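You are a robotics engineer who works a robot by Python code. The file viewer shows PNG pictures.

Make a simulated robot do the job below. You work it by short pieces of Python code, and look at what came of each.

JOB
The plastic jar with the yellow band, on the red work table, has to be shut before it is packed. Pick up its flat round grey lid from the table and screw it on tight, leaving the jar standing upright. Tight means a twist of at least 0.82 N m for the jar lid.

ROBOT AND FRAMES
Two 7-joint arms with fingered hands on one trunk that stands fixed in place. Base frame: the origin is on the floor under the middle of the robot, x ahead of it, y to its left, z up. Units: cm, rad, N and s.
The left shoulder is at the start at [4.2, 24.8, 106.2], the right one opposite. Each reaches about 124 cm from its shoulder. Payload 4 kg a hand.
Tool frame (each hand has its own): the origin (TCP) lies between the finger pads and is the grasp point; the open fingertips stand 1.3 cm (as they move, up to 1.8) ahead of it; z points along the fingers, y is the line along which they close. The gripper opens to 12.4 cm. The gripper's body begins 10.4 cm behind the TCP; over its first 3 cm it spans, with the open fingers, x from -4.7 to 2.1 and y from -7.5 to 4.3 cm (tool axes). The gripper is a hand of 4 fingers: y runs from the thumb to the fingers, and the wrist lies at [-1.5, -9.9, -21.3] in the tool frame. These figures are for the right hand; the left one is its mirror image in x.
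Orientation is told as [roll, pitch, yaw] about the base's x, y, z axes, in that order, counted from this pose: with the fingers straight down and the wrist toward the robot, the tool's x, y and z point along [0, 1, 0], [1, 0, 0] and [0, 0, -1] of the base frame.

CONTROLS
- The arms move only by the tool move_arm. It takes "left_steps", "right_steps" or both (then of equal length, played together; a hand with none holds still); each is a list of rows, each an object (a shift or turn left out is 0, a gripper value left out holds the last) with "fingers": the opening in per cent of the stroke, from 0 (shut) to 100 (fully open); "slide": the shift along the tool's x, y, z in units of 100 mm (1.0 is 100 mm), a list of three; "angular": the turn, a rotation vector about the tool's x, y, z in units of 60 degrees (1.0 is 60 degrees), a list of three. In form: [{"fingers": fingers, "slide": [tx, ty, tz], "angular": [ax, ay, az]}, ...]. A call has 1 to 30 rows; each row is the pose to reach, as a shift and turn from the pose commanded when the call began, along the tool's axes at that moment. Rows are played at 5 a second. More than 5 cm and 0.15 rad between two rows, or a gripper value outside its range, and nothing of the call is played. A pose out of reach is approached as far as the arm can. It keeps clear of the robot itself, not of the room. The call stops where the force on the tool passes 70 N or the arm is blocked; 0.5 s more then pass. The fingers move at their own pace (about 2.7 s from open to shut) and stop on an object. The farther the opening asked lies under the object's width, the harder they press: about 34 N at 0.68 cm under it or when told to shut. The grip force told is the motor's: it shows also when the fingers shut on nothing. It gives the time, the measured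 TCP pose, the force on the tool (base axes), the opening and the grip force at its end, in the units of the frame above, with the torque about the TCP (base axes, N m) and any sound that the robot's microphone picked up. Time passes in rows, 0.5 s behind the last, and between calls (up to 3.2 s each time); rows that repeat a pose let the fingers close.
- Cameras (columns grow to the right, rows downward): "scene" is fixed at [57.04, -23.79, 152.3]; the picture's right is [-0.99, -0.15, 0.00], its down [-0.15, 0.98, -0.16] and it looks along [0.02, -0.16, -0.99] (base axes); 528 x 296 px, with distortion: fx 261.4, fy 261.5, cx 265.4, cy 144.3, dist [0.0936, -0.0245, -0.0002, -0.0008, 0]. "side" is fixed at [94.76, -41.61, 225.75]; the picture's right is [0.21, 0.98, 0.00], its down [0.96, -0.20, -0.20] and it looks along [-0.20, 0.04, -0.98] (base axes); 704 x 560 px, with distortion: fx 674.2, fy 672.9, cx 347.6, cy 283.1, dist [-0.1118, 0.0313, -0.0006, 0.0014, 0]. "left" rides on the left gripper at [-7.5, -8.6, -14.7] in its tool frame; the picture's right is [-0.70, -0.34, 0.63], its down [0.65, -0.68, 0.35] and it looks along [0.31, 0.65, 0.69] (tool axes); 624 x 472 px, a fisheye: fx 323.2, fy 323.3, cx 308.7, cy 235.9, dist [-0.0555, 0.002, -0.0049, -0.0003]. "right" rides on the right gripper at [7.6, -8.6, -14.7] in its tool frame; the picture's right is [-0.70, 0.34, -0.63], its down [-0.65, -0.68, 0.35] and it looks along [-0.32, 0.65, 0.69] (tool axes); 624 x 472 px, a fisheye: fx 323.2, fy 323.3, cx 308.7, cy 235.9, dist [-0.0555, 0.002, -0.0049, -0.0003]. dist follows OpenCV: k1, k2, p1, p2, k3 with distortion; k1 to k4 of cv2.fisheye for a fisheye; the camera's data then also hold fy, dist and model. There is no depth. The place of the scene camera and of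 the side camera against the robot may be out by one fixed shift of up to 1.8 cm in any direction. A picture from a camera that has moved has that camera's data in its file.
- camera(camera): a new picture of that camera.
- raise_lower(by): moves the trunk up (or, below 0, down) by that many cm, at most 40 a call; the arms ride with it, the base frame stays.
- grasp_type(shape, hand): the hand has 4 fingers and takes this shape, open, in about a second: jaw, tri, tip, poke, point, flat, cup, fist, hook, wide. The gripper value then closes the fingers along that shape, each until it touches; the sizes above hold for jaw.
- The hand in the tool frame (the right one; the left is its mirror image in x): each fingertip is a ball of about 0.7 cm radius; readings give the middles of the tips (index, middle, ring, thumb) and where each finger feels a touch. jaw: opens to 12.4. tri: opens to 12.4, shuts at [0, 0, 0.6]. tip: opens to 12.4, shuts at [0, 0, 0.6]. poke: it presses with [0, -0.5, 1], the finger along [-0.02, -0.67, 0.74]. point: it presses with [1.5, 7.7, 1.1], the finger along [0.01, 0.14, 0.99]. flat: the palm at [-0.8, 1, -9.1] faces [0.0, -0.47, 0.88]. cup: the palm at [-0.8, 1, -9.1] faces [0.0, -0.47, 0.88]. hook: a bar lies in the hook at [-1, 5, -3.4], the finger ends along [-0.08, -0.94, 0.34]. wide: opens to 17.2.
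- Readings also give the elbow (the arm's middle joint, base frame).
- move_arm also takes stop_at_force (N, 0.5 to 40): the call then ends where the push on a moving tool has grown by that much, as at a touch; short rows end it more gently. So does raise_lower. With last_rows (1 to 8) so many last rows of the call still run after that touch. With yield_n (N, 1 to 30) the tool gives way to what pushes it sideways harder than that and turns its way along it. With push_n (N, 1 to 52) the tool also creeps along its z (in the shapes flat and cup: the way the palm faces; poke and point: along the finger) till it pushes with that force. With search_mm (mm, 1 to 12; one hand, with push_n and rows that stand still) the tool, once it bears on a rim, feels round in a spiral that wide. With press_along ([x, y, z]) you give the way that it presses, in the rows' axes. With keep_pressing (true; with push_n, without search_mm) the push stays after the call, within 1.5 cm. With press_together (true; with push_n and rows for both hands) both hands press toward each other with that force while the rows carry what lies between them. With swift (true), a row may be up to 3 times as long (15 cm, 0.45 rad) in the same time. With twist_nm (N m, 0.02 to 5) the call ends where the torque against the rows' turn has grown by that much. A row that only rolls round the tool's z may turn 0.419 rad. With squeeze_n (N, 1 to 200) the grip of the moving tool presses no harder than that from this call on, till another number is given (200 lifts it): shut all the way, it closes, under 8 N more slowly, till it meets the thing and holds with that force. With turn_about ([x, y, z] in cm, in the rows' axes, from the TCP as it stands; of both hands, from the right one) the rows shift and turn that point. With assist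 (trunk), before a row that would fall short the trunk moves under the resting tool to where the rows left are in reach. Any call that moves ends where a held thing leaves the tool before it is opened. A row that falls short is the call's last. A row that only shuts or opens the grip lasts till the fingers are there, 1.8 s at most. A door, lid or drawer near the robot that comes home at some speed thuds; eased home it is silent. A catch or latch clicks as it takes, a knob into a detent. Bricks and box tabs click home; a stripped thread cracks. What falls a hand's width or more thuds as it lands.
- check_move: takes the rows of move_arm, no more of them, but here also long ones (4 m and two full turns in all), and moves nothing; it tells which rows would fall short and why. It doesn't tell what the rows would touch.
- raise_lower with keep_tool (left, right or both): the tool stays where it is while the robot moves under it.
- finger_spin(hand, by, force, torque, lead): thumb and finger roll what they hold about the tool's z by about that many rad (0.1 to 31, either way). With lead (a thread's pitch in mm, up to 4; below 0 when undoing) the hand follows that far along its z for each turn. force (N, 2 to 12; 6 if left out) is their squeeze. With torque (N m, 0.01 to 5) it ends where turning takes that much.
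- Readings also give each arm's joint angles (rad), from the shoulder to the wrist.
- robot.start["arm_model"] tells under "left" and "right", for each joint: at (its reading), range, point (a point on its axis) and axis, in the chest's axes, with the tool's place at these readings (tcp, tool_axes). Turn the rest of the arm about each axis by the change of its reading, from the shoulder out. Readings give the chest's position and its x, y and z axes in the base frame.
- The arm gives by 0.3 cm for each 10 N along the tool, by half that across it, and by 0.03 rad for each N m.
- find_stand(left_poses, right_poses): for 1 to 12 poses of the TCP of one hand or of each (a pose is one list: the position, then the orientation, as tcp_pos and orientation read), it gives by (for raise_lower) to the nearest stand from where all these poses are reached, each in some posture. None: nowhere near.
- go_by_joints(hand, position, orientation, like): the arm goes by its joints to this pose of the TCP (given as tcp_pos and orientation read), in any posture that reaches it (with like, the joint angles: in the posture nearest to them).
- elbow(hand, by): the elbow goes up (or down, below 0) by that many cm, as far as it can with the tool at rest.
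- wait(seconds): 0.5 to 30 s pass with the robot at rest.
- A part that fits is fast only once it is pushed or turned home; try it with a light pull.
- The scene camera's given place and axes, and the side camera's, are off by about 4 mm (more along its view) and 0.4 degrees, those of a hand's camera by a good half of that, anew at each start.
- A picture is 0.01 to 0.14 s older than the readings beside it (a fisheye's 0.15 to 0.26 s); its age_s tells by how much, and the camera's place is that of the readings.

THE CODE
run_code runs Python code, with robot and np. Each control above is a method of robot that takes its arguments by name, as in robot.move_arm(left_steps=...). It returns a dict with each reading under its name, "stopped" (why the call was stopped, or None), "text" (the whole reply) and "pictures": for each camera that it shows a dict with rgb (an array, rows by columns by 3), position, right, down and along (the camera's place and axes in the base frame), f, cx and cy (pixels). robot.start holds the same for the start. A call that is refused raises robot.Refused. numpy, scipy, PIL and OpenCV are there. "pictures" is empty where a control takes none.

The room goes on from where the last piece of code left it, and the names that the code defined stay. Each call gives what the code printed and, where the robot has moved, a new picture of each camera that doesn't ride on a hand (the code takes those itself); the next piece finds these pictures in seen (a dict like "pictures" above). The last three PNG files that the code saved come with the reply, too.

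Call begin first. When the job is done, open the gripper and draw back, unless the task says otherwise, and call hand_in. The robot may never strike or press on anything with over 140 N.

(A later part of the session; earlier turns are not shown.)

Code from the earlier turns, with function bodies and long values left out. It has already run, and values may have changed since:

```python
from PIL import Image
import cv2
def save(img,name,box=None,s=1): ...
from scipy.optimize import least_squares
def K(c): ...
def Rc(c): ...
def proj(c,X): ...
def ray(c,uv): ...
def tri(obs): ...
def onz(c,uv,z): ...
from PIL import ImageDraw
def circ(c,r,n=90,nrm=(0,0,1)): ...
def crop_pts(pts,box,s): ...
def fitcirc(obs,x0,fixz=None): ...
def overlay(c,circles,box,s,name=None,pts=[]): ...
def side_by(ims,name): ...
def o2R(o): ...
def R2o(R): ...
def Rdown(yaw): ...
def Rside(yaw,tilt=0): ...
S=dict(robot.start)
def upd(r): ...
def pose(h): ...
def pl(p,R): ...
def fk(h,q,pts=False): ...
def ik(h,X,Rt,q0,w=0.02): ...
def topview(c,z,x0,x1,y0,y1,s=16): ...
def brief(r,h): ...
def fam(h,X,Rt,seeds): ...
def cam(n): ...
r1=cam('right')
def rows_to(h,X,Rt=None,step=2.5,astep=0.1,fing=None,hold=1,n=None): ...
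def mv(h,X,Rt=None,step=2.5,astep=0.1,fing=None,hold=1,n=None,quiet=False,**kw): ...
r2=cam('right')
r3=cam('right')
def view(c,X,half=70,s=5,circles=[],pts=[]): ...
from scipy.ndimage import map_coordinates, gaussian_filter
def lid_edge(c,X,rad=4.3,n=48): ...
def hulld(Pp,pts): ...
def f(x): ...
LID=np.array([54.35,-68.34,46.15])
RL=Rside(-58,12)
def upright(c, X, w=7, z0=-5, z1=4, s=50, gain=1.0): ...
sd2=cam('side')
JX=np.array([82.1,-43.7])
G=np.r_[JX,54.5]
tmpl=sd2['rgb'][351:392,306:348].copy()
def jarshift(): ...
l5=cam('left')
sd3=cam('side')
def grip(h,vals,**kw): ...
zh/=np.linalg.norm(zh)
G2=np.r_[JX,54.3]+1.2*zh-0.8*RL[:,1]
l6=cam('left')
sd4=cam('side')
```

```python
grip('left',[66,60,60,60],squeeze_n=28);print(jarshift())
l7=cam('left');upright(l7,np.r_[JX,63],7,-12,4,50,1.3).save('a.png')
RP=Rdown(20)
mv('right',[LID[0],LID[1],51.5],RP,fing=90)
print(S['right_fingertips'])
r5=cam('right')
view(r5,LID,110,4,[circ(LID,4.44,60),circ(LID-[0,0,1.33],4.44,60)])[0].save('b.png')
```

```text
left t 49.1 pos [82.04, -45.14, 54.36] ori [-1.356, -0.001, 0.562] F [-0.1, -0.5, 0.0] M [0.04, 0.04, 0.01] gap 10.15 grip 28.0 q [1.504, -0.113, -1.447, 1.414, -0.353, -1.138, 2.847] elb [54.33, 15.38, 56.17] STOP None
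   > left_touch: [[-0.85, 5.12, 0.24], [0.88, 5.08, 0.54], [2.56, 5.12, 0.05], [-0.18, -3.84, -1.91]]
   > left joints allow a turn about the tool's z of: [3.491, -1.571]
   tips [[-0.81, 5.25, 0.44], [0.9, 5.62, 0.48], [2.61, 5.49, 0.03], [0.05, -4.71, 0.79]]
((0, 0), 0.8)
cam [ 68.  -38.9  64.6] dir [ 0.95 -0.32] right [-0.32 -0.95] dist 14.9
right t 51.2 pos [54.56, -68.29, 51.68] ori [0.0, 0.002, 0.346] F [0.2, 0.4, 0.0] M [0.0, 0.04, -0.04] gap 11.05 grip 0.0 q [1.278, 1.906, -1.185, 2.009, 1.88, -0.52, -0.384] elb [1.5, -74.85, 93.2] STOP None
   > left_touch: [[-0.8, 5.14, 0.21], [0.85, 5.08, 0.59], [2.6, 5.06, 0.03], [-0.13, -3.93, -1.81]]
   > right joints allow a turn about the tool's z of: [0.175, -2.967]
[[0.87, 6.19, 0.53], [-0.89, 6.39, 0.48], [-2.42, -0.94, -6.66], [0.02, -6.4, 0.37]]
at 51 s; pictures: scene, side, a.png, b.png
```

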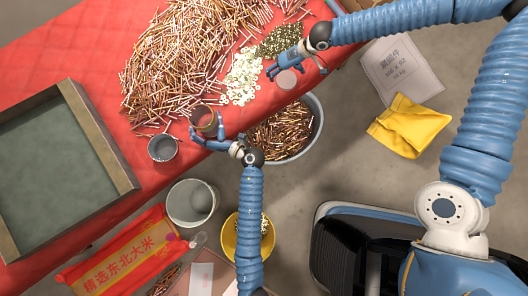

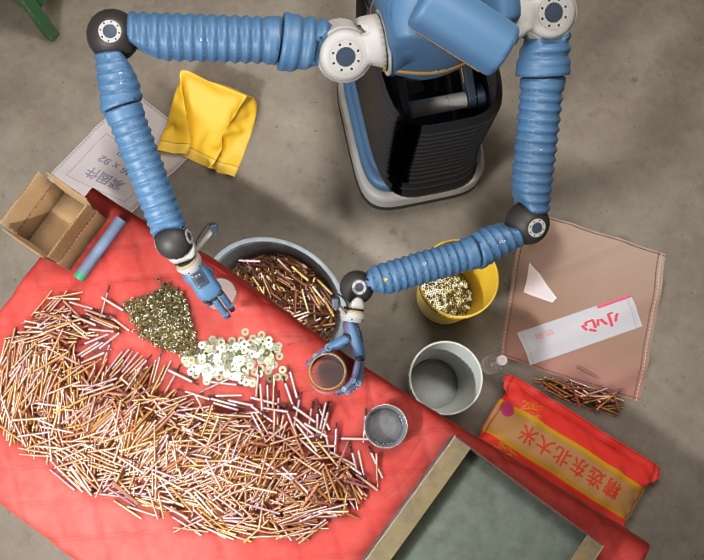

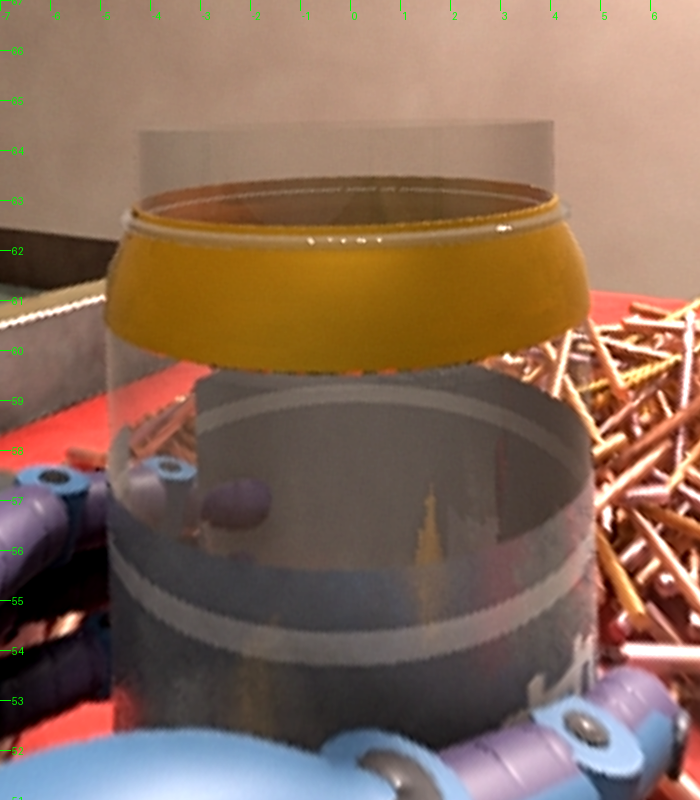

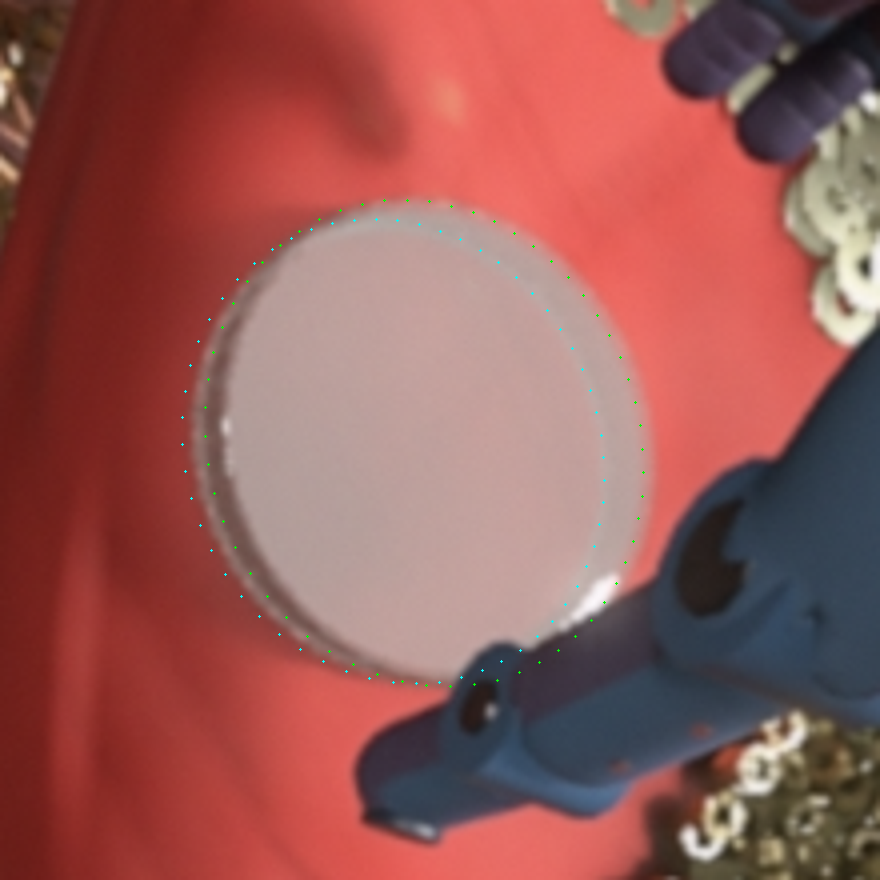

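```python
mv('right',[LID[0],LID[1]-0.05,47.8],RP,fing=86)
r6=cam('right')
view(r6,LID,120,4,[circ(LID,4.44,60),circ(LID-[0,0,1.33],4.44,60)])[0].save('a.png')
mv('right',[LID[0],LID[1]-0.05,45.5],RP,n=16,stop_at_force=3)
print(S['right_fingertips'])
r7=cam('right')
view(r7,LID,120,4,[circ(LID,4.44,60),circ(LID-[0,0,1.33],4.44,60)])[0].save('b.png')
```

```text
right t 52.2 pos [54.02, -68.48, 47.76] ori [-0.002, 0.0, 0.346] F [-0.4, -0.4, -1.1] M [0.02, -0.02, 0.0] gap 10.86 grip 0.0 q [1.253, 1.881, -1.234, 1.995, 1.864, -0.454, -0.403] elb [2.2, -75.37, 92.46] STOP None
   > left_touch: [[-0.79, 5.1, 0.22], [0.98, 5.07, 0.52], [2.59, 5.09, -0.04], [-0.14, -3.92, -1.88]]
   > right joints allow a turn about the tool's z of: [0.0, -2.967]
right t 55.6 pos [54.38, -68.33, 46.29] ori [-0.001, -0.007, 0.357] F [0.4, -0.4, 1.8] M [0.07, -0.16, 0.0] gap 10.86 grip 0.1 q [1.244, 1.861, -1.25, 1.983, 1.866, -0.429, -0.421] elb [2.95, -75.39, 91.74] STOP stopped in row 14 (right hand): the force on the tool changed by as much as was asked; the commanded pose now lies on the row's line, as far along as the tool got
   > left_touch: [[-0.86, 5.09, 0.21], [0.86, 5.13, 0.53], [2.48, 4.94, -0.02], [-0.05, -3.99, -2.04]]
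   > right_touch: [-, [-1.0, 6.11, 1.28], -, -]
   > right joints allow a turn about the tool's z of: [0.0, -2.967]
   > stopped in row 14 (right hand): the force on the tool changed by as much as was asked; the commanded pose now lies on the row's line, as far along as the tool got
[[0.8, 6.02, 0.5], [-0.91, 5.98, 0.53], [-2.35, -1.11, -6.6], [-0.02, -6.11, 0.39]]
at 56 s; pictures: scene, side, a.png, b.png
```

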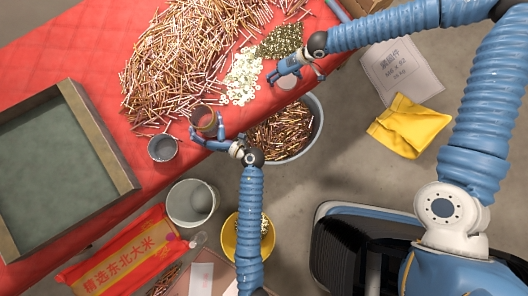

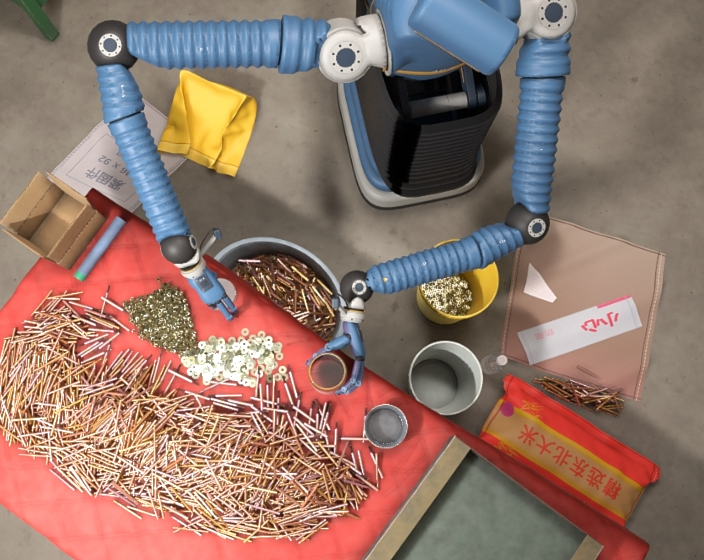

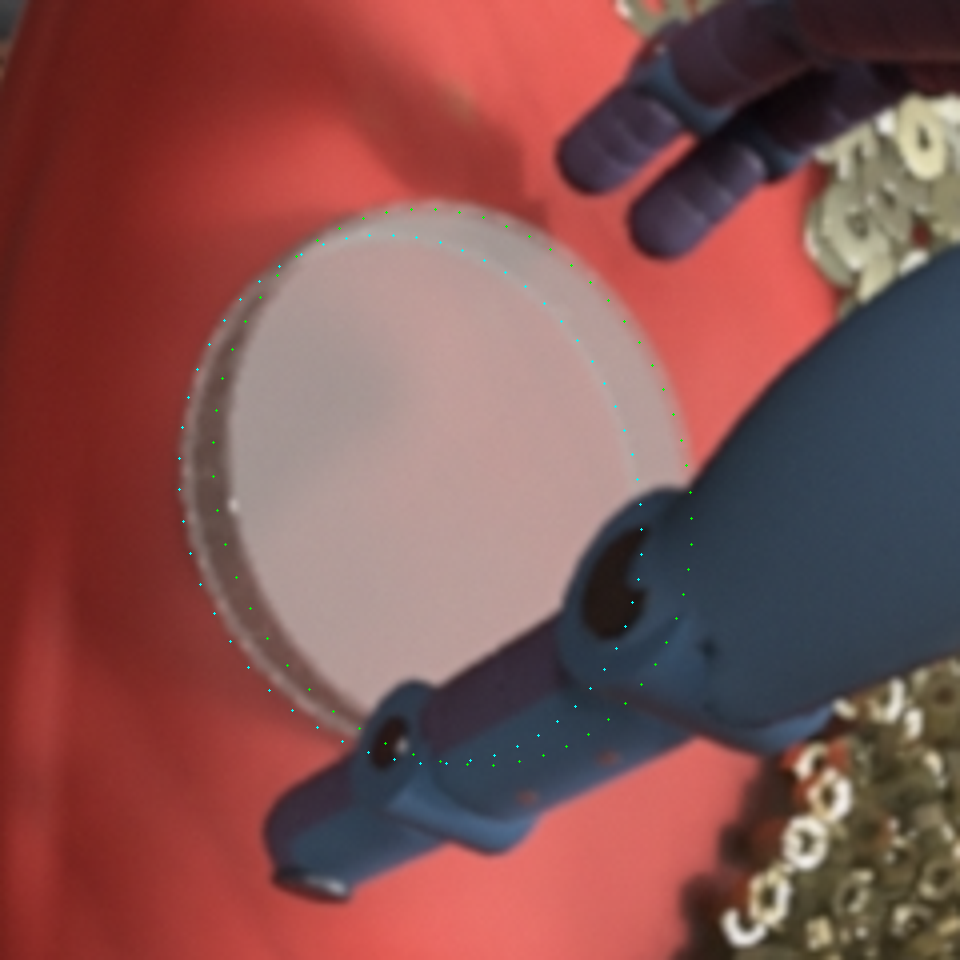

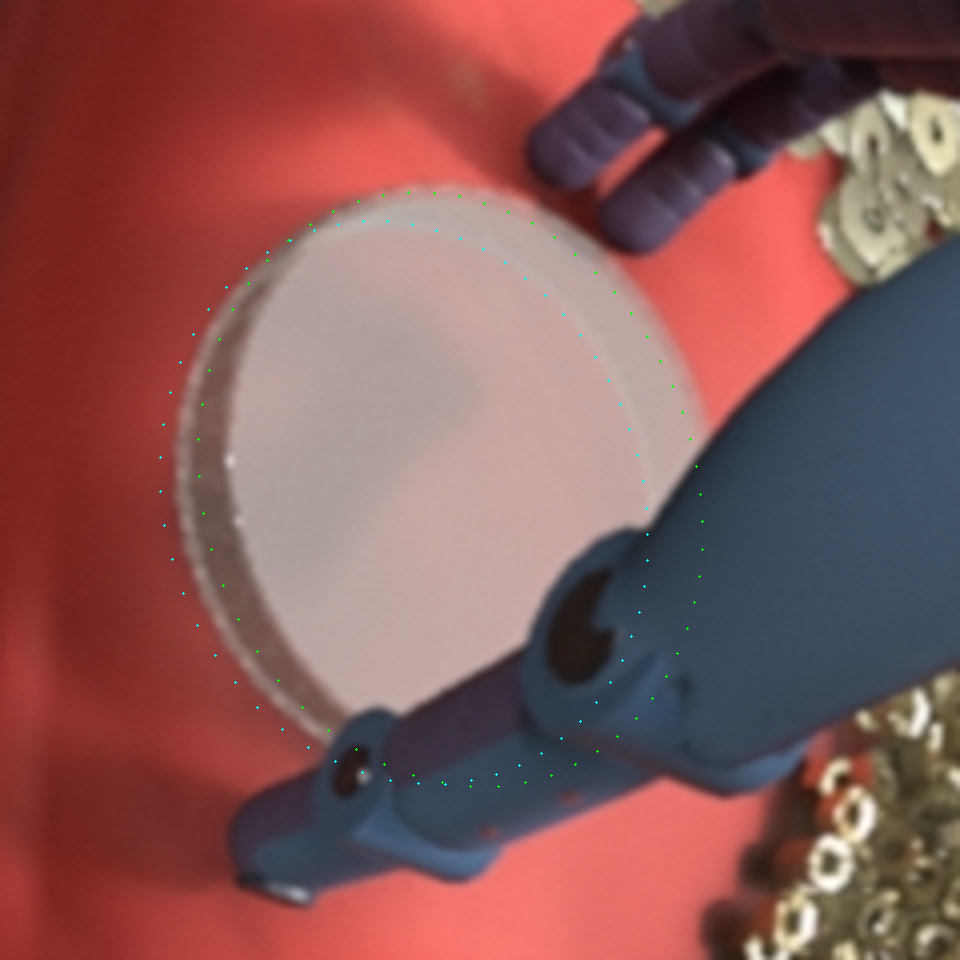

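```python
def lid_edge2(c,X,rad=4.44,n=72):
    im=c['rgb'].astype(float);sat=(im[...,0]-im[...,1])/(im[...,0]+im[...,1]+1)
    u0=proj(c,X)[0];C=proj(c,circ(X,rad,n+1))[:-1];out=[]
    for p in C:
        d=p-u0;L=np.linalg.norm(d);d/=L;t=np.arange(L-8,L+14,0.1);q=u0+np.outer(t,d)
        s=map_coordinates(sat,[q[:,1],q[:,0]],order=1);o=s[-15:].mean();i=s[:15].mean()
        if o<0.28 or i>0.2 or s.min()<0.0: continue
        k=np.where(s<(o+i)/2)[0][-1];out.append(q[k])
    return np.array(out)
obs=[(c,lid_edge2(c,np.array([54.35,-68.4,45.8]))) for c in (r1,r2,r3,r5,r6,r7)]
for sel in (obs,obs[3:],obs[-1:]):
    def f(x): return np.concatenate([hulld(proj(c,np.r_[circ([x[0],x[1],45.05+x[2]],x[3],120),circ([x[0],x[1],45.05],x[3],120)]),p) for c,p in sel])
    s=least_squares(f,[54.3,-68.3,1.4,4.4],loss='soft_l1',diff_step=1e-4);print(s.x,s.fun.std(),len(s.fun))
p,R=pose('right');print(R.T@(np.r_[s.x[:2],45.8]-p))
```

```text
[ 54.31 -68.32   1.4    4.39] 1.0116067652725056 351
[ 54.3  -68.25   1.57   4.33] 1.0918373634602418 143
[ 54.44 -68.36   1.47   4.43] 0.46829258136692903 44
[-0.05  0.05  0.49]
at 56 s; pictures: none, as the robot has not moved
```

```python
p,R=pose('right')
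r=upd(robot.move_arm(right_steps=[{'slide':[0,0,-0.022]}]*2));brief(r,'right')
grip('right',[80,76,73,70,66,62,62,62],squeeze_n=14)
r8=cam('right')
view(r8,LID,130,4,[circ([54.35,-68.33,46.5],4.42,60),circ([54.35,-68.33,45.05],4.42,60)])[0].save('b.png')
```

```text
right t 56.3 pos [54.52, -68.24, 46.37] ori [0.0, 0.002, 0.357] F [0.2, -0.9, -0.7] M [0.01, 0.03, 0.0] gap 10.9 grip 0.2 q [1.243, 1.861, -1.241, 1.983, 1.859, -0.443, -0.41] elb [3.5, -75.68, 91.93] STOP None
   > left_touch: [[-0.79, 5.08, 0.23], [0.88, 5.13, 0.52], [2.53, 4.93, -0.06], [-0.06, -4.01, -2.0]]
   > right joints allow a turn about the tool's z of: [0.0, -2.967]
right t 59.2 pos [54.48, -68.4, 46.48] ori [0.0, 0.01, 0.355] F [-1.6, -0.2, 4.5] M [-0.07, 0.18, -0.03] gap 8.61 grip 13.8 q [1.241, 1.861, -1.236, 1.981, 1.854, -0.45, -0.403] elb [3.5, -75.68, 91.93] STOP None
   > left_touch: [[-0.79, 5.11, 0.11], [0.92, 5.14, 0.54], [2.51, 5.01, 0.0], [-0.24, -3.96, -2.06]]
   > right_touch: [[0.75, 4.34, 0.53], [-0.81, 4.49, 0.54], -, [-0.04, -4.22, -0.03]]
   > right joints allow a turn about the tool's z of: [0.0, -2.967]
   tips [[0.9, 4.84, 0.48], [-0.9, 4.88, 0.48], [-2.44, -0.85, -7.87], [-0.02, -5.11, 0.43]]
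at 59 s; pictures: scene, side, b.png
```

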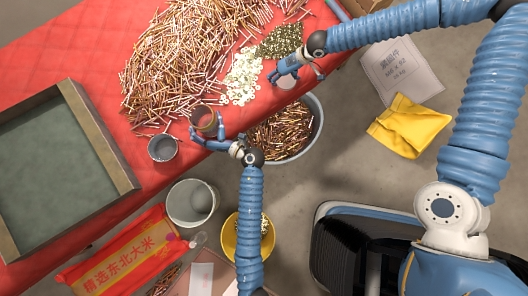

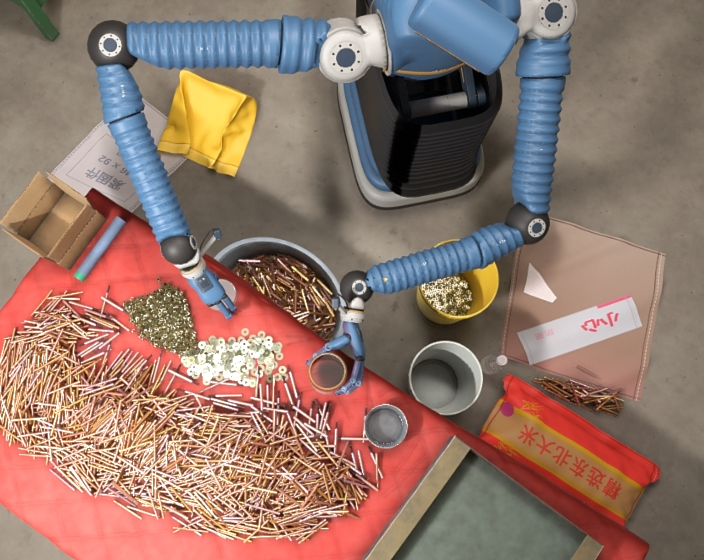

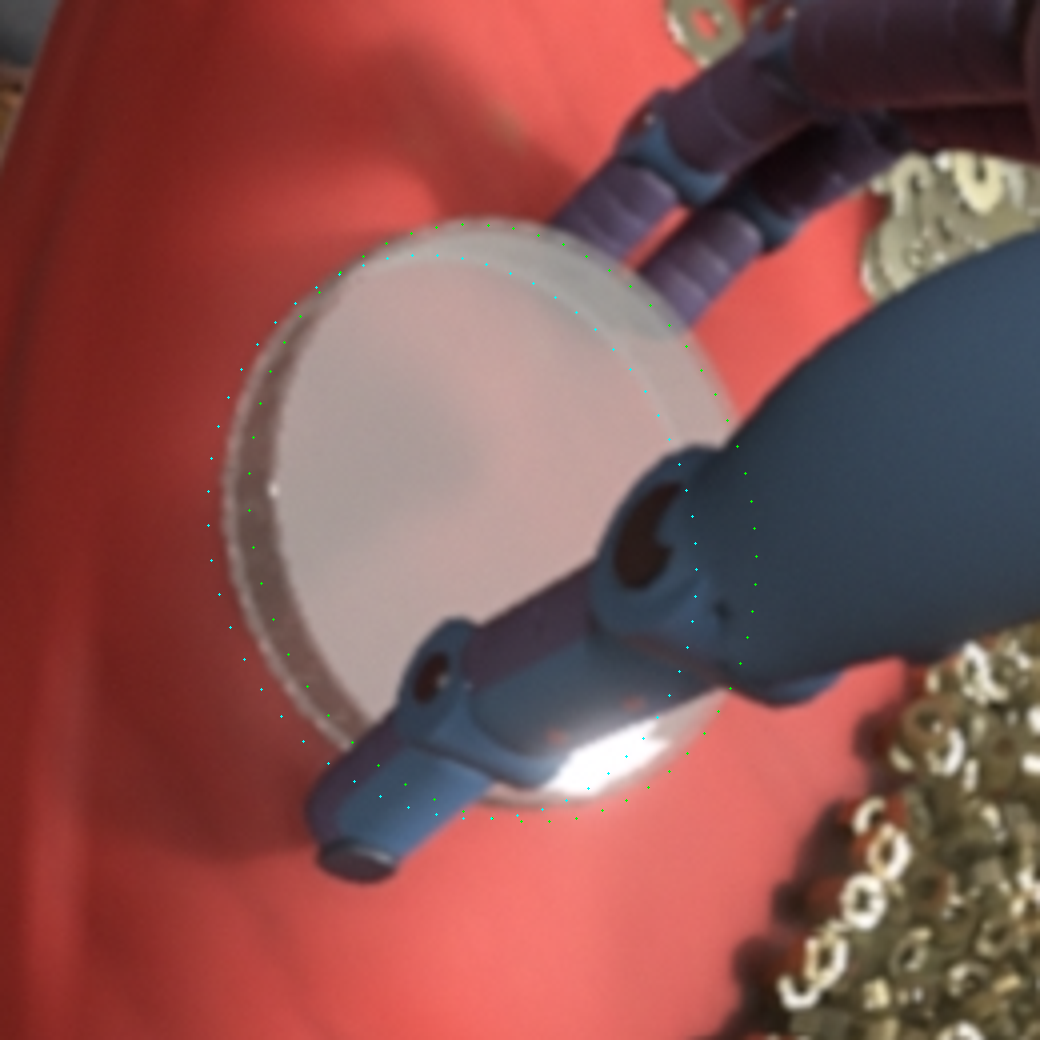

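```python
r=upd(robot.move_arm(right_steps=[{'slide':[0,0,-0.25*i/10]} for i in list(range(1,11))+[10,10]]));brief(r,'right');print(r['right_fingertips'])
r9=cam('right');p,R=pose('right')
c0=p+R@[0,0,0.0]
view(r9,c0,130,4,[circ(c0,4.42,60),circ(c0-[0,0,1.45],4.42,60)])[0].save('b.png')
```

```text
right t 61.8 pos [54.44, -68.38, 48.83] ori [0.0, 0.001, 0.356] F [-0.2, -0.7, -0.6] M [0.0, -0.02, -0.02] gap 7.23 grip 0.0 q [1.255, 1.883, -1.213, 1.993, 1.881, -0.48, -0.412] elb [2.33, -75.02, 92.74] STOP stopped in row 11 (right hand): the held thing left the tool; the commanded pose is now the measured one
   > left_touch: [[-0.85, 5.08, 0.2], [0.92, 5.12, 0.48], [2.48, 4.99, 0.03], [-0.06, -3.92, -2.03]]
   > right joints allow a turn about the tool's z of: [0.0, -2.967]
   > stopped in row 11 (right hand): the held thing left the tool; the commanded pose is now the measured one
[[0.84, 4.42, 0.47], [-0.97, 4.4, 0.35], [-2.36, -1.14, -6.75], [0.0, -4.37, 0.47]]
at 62 s; pictures: scene, side, b.png
```

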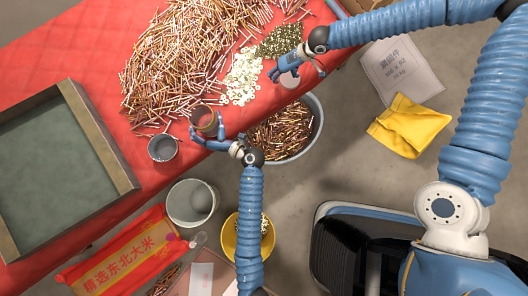

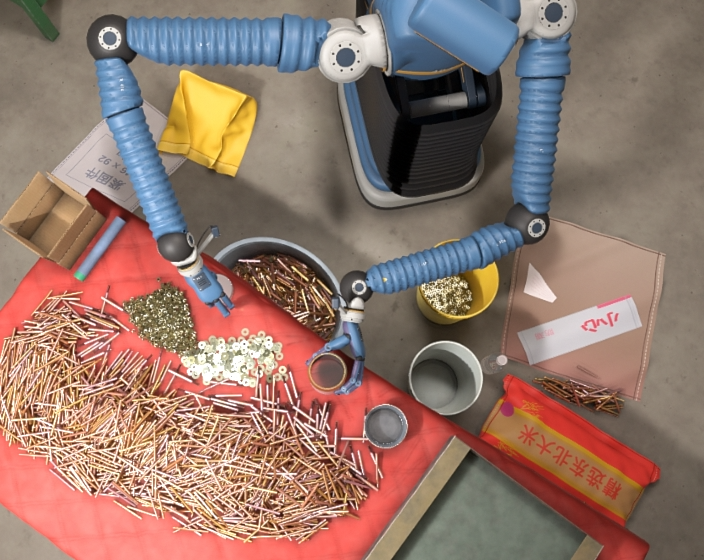

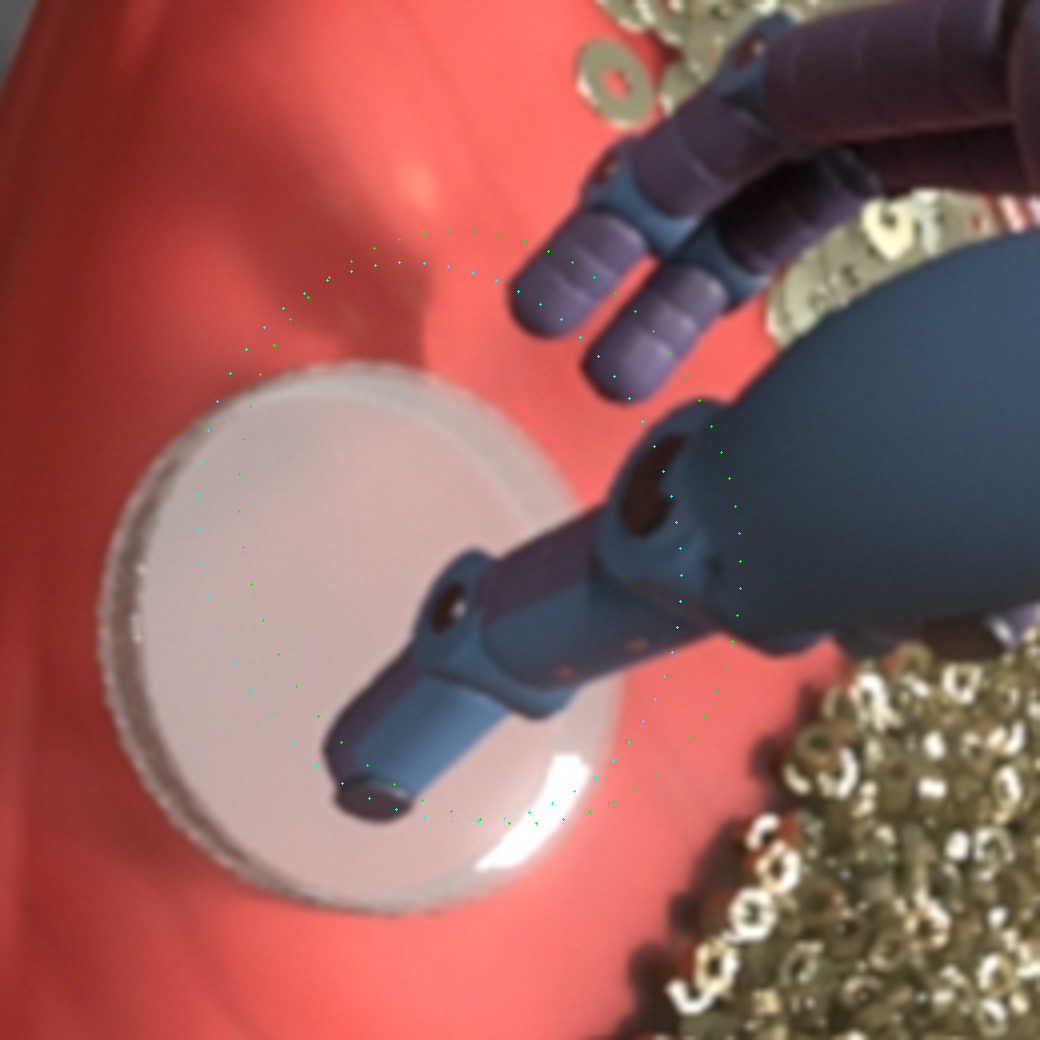

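```python
mv('right',[54.4,-68.4,57],RP,fing=72)
def profile(c,s=36,x=0.0,h='right',y0=-8,y1=8,z0=-9,z1=3):
    p,R=pose(h);ys=np.arange(y0,y1,1/s);zs=np.arange(z0,z1,1/s);Z,Y=np.meshgrid(zs,ys,indexing='ij')
    Pw=p+np.c_[np.full(Y.size,x),Y.ravel(),Z.ravel()]@R.T
    Q=proj(c,Pw).reshape(*Z.shape,2).astype(np.float32)
    im=Image.fromarray(cv2.remap(c['rgb'],Q[...,0],Q[...,1],cv2.INTER_CUBIC));d=ImageDraw.Draw(im)
    for y in range(y0,y1+1): d.line([(y-y0)*s,0,(y-y0)*s,8],fill='lime');d.text(((y-y0)*s,8),str(y),fill='lime')
    for z in range(z0,z1+1): d.line([0,(z-z0)*s,8,(z-z0)*s],fill='lime');d.text((10,(z-z0)*s-5),str(z),fill='lime')
    for t in S[h+'_fingertips']:
        a,b=(t[1]-y0)*s,(t[2]-z0)*s;d.ellipse([a-.7*s,b-.7*s,a+.7*s,b+.7*s],outline='yellow')
    return im
ims=[]
for sh,v in (('tri',71),('tip',71),('jaw',71),('wide',51)):
    r=upd(robot.grasp_type(shape=sh,hand='right'));print(sh,'open',r['right_finger_gap'],r['right_fingertips'])
    if sh=='tri': r10=cam('right')
    r=upd(robot.move_arm(right_steps=[{'fingers':v}]*4));print('    ',r['right_finger_gap'],r['right_fingertips'])
    ims.append(profile(cam('right'),s=45))
side_by(ims[:2],'a.png');side_by(ims[2:],'b.png');save(r10['rgb'],'c.png',None,1.5)
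```

```text
right t 63.2 pos [54.48, -68.33, 57.05] ori [0.001, 0.004, 0.349] F [-0.3, -1.1, 0.1] M [0.02, 0.0, 0.01] gap 8.89 grip 0.1 q [1.292, 1.948, -1.103, 2.021, 1.934, -0.607, -0.384] elb [-0.41, -74.43, 94.86] STOP None
   > left_touch: [[-0.76, 5.05, 0.26], [0.97, 5.07, 0.55], [2.5, 5.0, 0.03], [-0.11, -3.99, -2.0]]
   > right joints allow a turn about the tool's z of: [2.443, -2.269]
tri open 11.66 [[0.92, 6.91, 0.54], [-0.84, 6.97, 0.5], [-2.36, -1.14, -6.75], [0.02, -6.78, 0.26]]
     8.79 [[0.84, 5.05, 0.54], [-0.89, 5.12, 0.46], [-2.36, -1.14, -6.75], [0.09, -5.25, 0.38]]
tip open 10.66 [[-0.04, 6.9, 0.47], [-0.81, -0.69, -5.48], [-2.36, -1.14, -6.75], [0.02, -6.77, 0.12]]
     8.78 [[-0.07, 5.14, 0.51], [-0.79, -0.83, -5.69], [-2.43, -1.03, -6.68], [-0.05, -5.25, 0.42]]
jaw open 10.48 [[0.78, 6.86, 0.44], [-0.88, 6.38, 0.53], [-2.54, 5.76, 0.17], [0.04, -6.74, 0.15]]
     8.8 [[0.76, 5.06, 0.52], [-0.98, 5.23, 0.49], [-2.48, 5.25, 0.11], [-0.04, -5.19, 0.48]]
wide open 17.08 [[0.81, 9.13, -1.06], [-0.92, 9.21, -1.09], [-2.61, 9.17, -1.55], [-0.07, -8.99, -1.36]]
     8.79 [[0.79, 5.08, 0.48], [-0.97, 5.11, 0.45], [-2.43, 5.2, -0.01], [0.08, -5.23, 0.39]]
at 76 s; pictures: scene, side, a.png, b.png, c.png
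```

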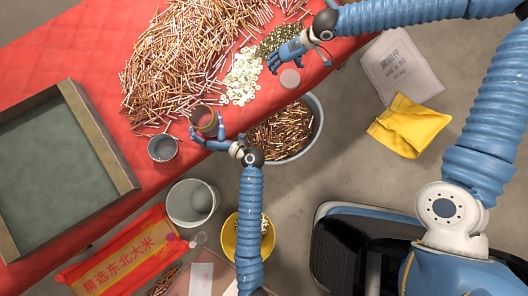

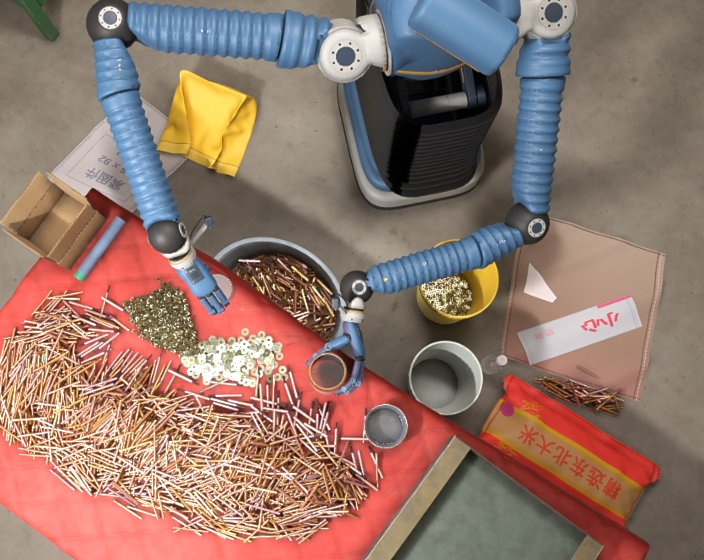

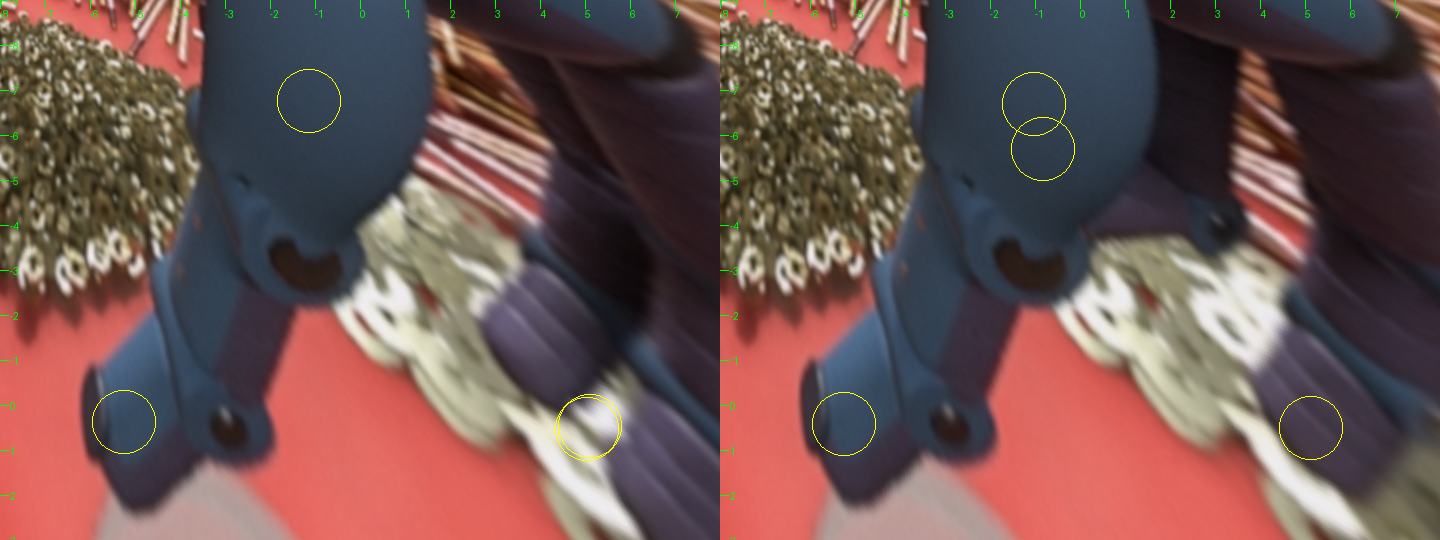

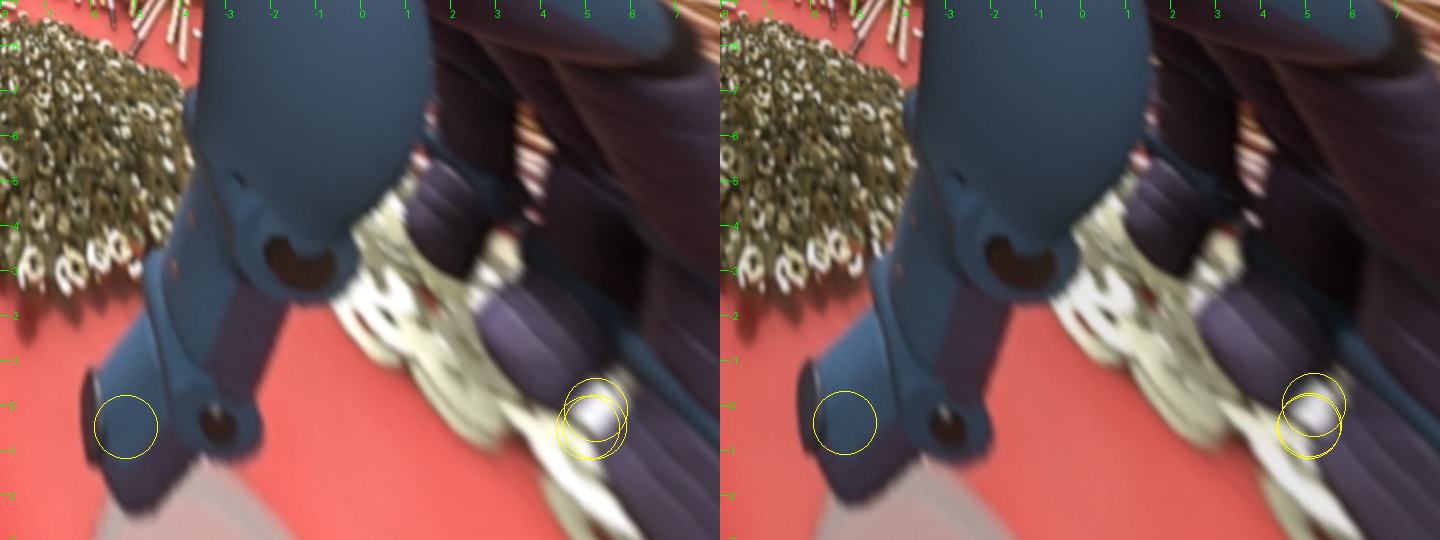

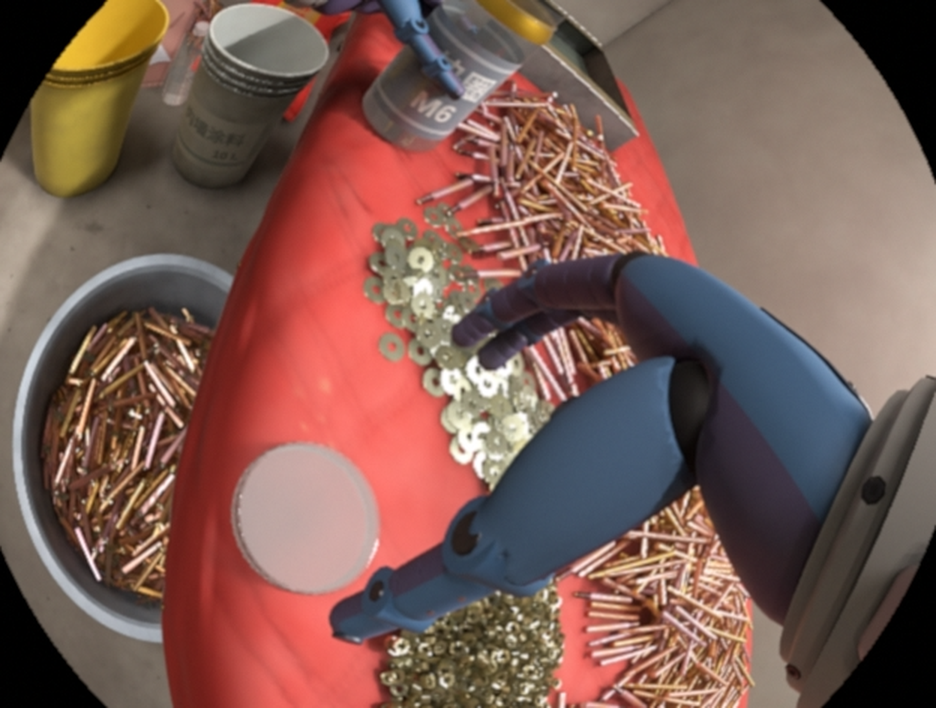

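```python
ob=[(r10,lid_edge2(r10,np.array([52.4,-69.0,45.8])))]
def fitlid(sel,x0):
    def f(x): return np.concatenate([hulld(proj(c,np.r_[circ([x[0],x[1],46.5],x[2],120),circ([x[0],x[1],45.05],x[2],120)]),p) for c,p in sel])
    s=least_squares(f,[x0[0],x0[1],4.4],loss='soft_l1',diff_step=1e-4);print('lid',s.x,round(s.fun.std(),2),len(s.fun));return s.x
x=fitlid(ob,[52.4,-69]);x=fitlid([(r10,lid_edge2(r10,np.r_[x[:2],45.8]))],x);LID=np.r_[x[:2],46.5]
upd(robot.grasp_type(shape='tri',hand='right'))
mv('right',[60,-66,73],Rdown(35),step=3.5,fing=71)
mv('right',[82.1,-43.7,69],Rdown(71),step=3)
l8=cam('left');r11=cam('right')
profile(l8,s=70,y0=-8,y1=8,z0=-6,z1=7).save('a.png');save(r11['rgb'],'b.png',None,2);print(S['right_fingertips'])
```

```text
lid [ 52.97 -69.13   4.38] 0.35 63
lid [ 52.99 -69.13   4.37] 0.35 63
right t 79.0 pos [59.92, -65.9, 72.87] ori [-0.002, -0.002, 0.61] F [0.3, -0.3, 1.4] M [0.03, 0.02, 0.01] gap 8.8 grip 0.1 q [1.379, 1.812, -0.777, 1.894, 2.059, -1.066, -0.532] elb [4.31, -75.97, 90.79] STOP None
   > left_touch: [[-0.83, 5.1, 0.2], [0.89, 5.15, 0.58], [2.55, 5.02, 0.05], [-0.06, -4.11, -1.95]]
   > right joints allow a turn about the tool's z of: [1.92, -1.396]
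right t 82.5 pos [82.18, -43.92, 68.89] ori [-0.001, 0.001, 1.24] F [0.7, -0.3, 0.9] M [0.01, 0.01, 0.02] gap 8.75 grip 0.1 q [1.604, 1.019, -0.749, 1.585, 1.773, -1.525, -0.738] elb [37.84, -68.14, 72.57] STOP None
   > left_touch: [[-0.79, 5.06, 0.26], [0.9, 5.06, 0.52], [2.6, 4.93, -0.01], [-0.21, -4.0, -2.0]]
   > right joints allow a turn about the tool's z of: [3.84, -2.269]
[[0.85, 5.06, 0.48], [-0.9, 5.14, 0.57], [-2.26, -1.0, -6.65], [-0.06, -5.14, 0.43]]
at 82 s; pictures: scene, side, a.png, b.png
```

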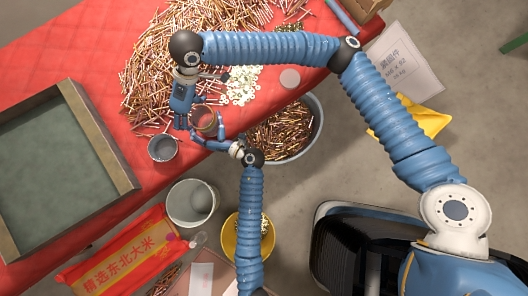

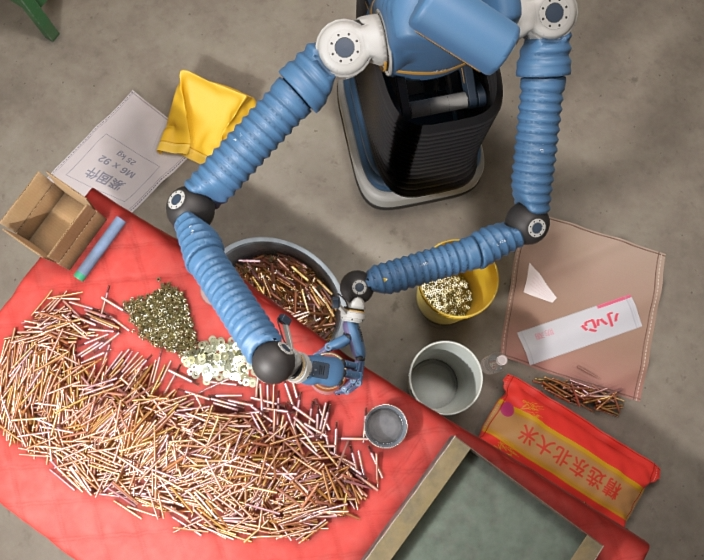

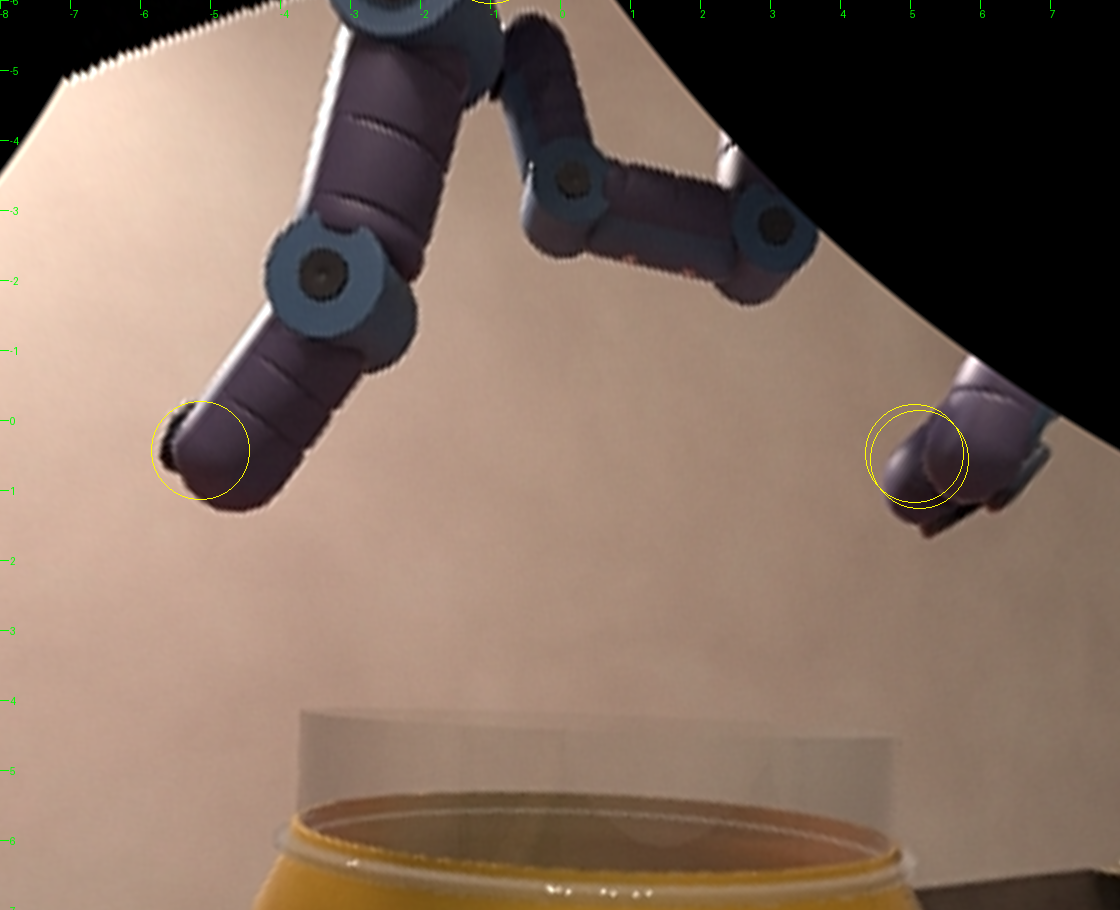

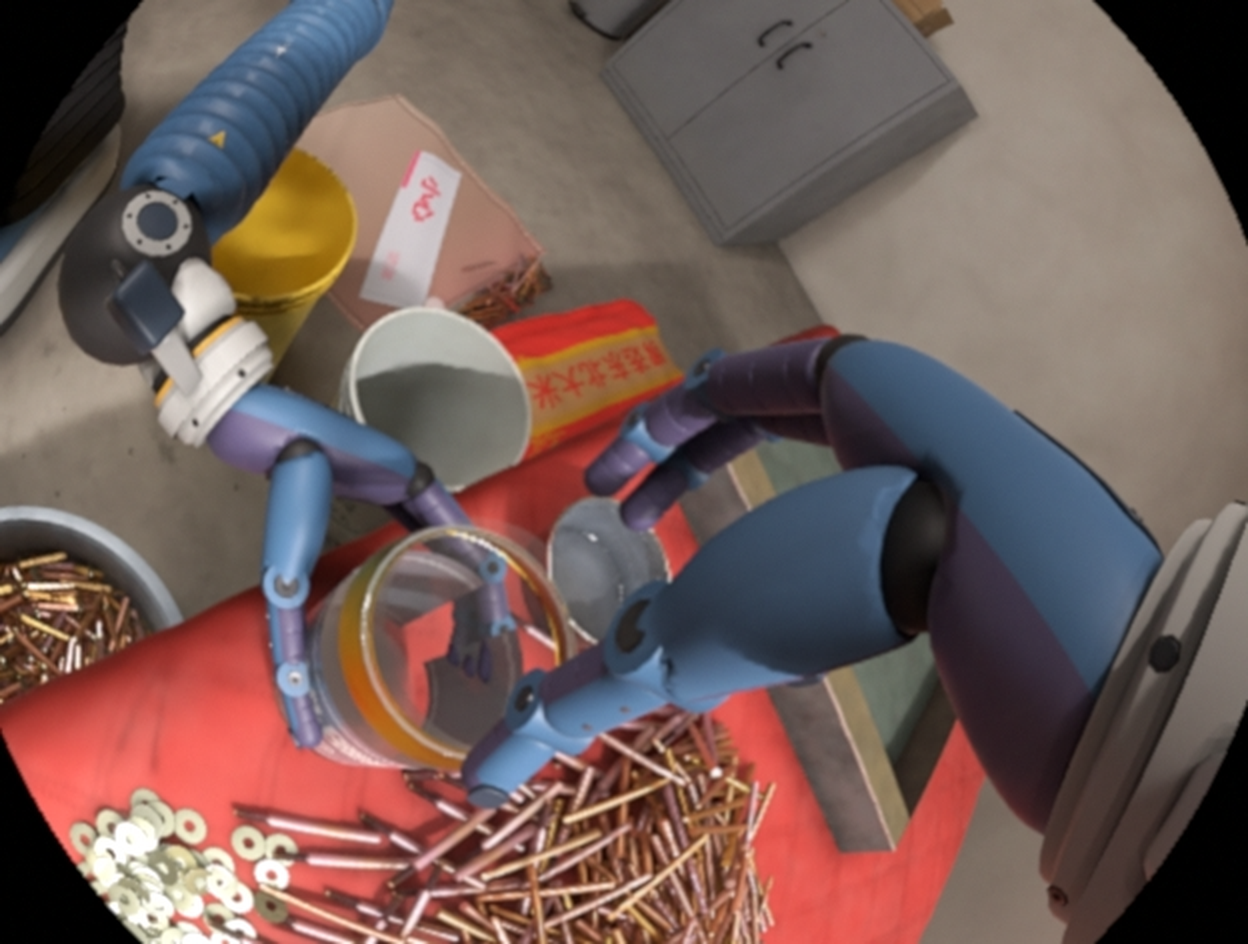

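```python
ims=[]
for v in (100,90,82,76,66):
    r=upd(robot.move_arm(right_steps=[{'fingers':v}]*3));print(v,r['right_finger_gap'],r['right_fingertips'])
    ims.append(profile(cam('left'),s=50,y0=-8,y1=-1,z0=-6,z1=2))
side_by(ims,'a.png')
l9=cam('left');upright(l9,np.r_[JX,63],7,-12,4,50,1.3).save('b.png');brief(S,'left')
```

```text
100 12.39 [[0.93, 6.88, 0.48], [-0.92, 6.92, 0.5], [-2.26, -1.0, -6.65], [0.1, -6.96, 0.05]]
90 10.04 [[0.93, 6.35, 0.54], [-0.9, 6.31, 0.52], [-2.26, -1.0, -6.65], [-0.02, -6.37, 0.28]]
82 9.58 [[0.85, 5.78, 0.49], [-0.84, 5.82, 0.47], [-2.26, -1.0, -6.65], [0.03, -5.98, 0.36]]
76 9.31 [[0.8, 5.36, 0.53], [-0.9, 5.41, 0.46], [-2.26, -1.0, -6.65], [0.02, -5.49, 0.46]]
66 8.25 [[0.85, 4.78, 0.54], [-0.87, 4.77, 0.5], [-2.24, -0.98, -6.53], [0.04, -4.89, 0.42]]
cam [ 68.  -38.9  64.6] dir [ 0.95 -0.32] right [-0.32 -0.95] dist 14.9
left t 88.7 pos [82.08, -45.09, 54.43] ori [-1.356, -0.001, 0.561] F [0.4, -0.2, 1.7] M [0.09, 0.01, -0.04] gap 10.11 grip 28.8 q [1.499, -0.115, -1.445, 1.415, -0.356, -1.138, 2.843] elb [54.39, 15.12, 56.31] STOP None
   > left_touch: [[-0.75, 5.09, 0.2], [0.92, 5.16, 0.65], [2.5, 4.97, 0.04], [-0.07, -3.93, -2.04]]
   > right joints allow a turn about the tool's z of: [3.84, -2.269]
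at 89 s; pictures: scene, side, a.png, b.png
```

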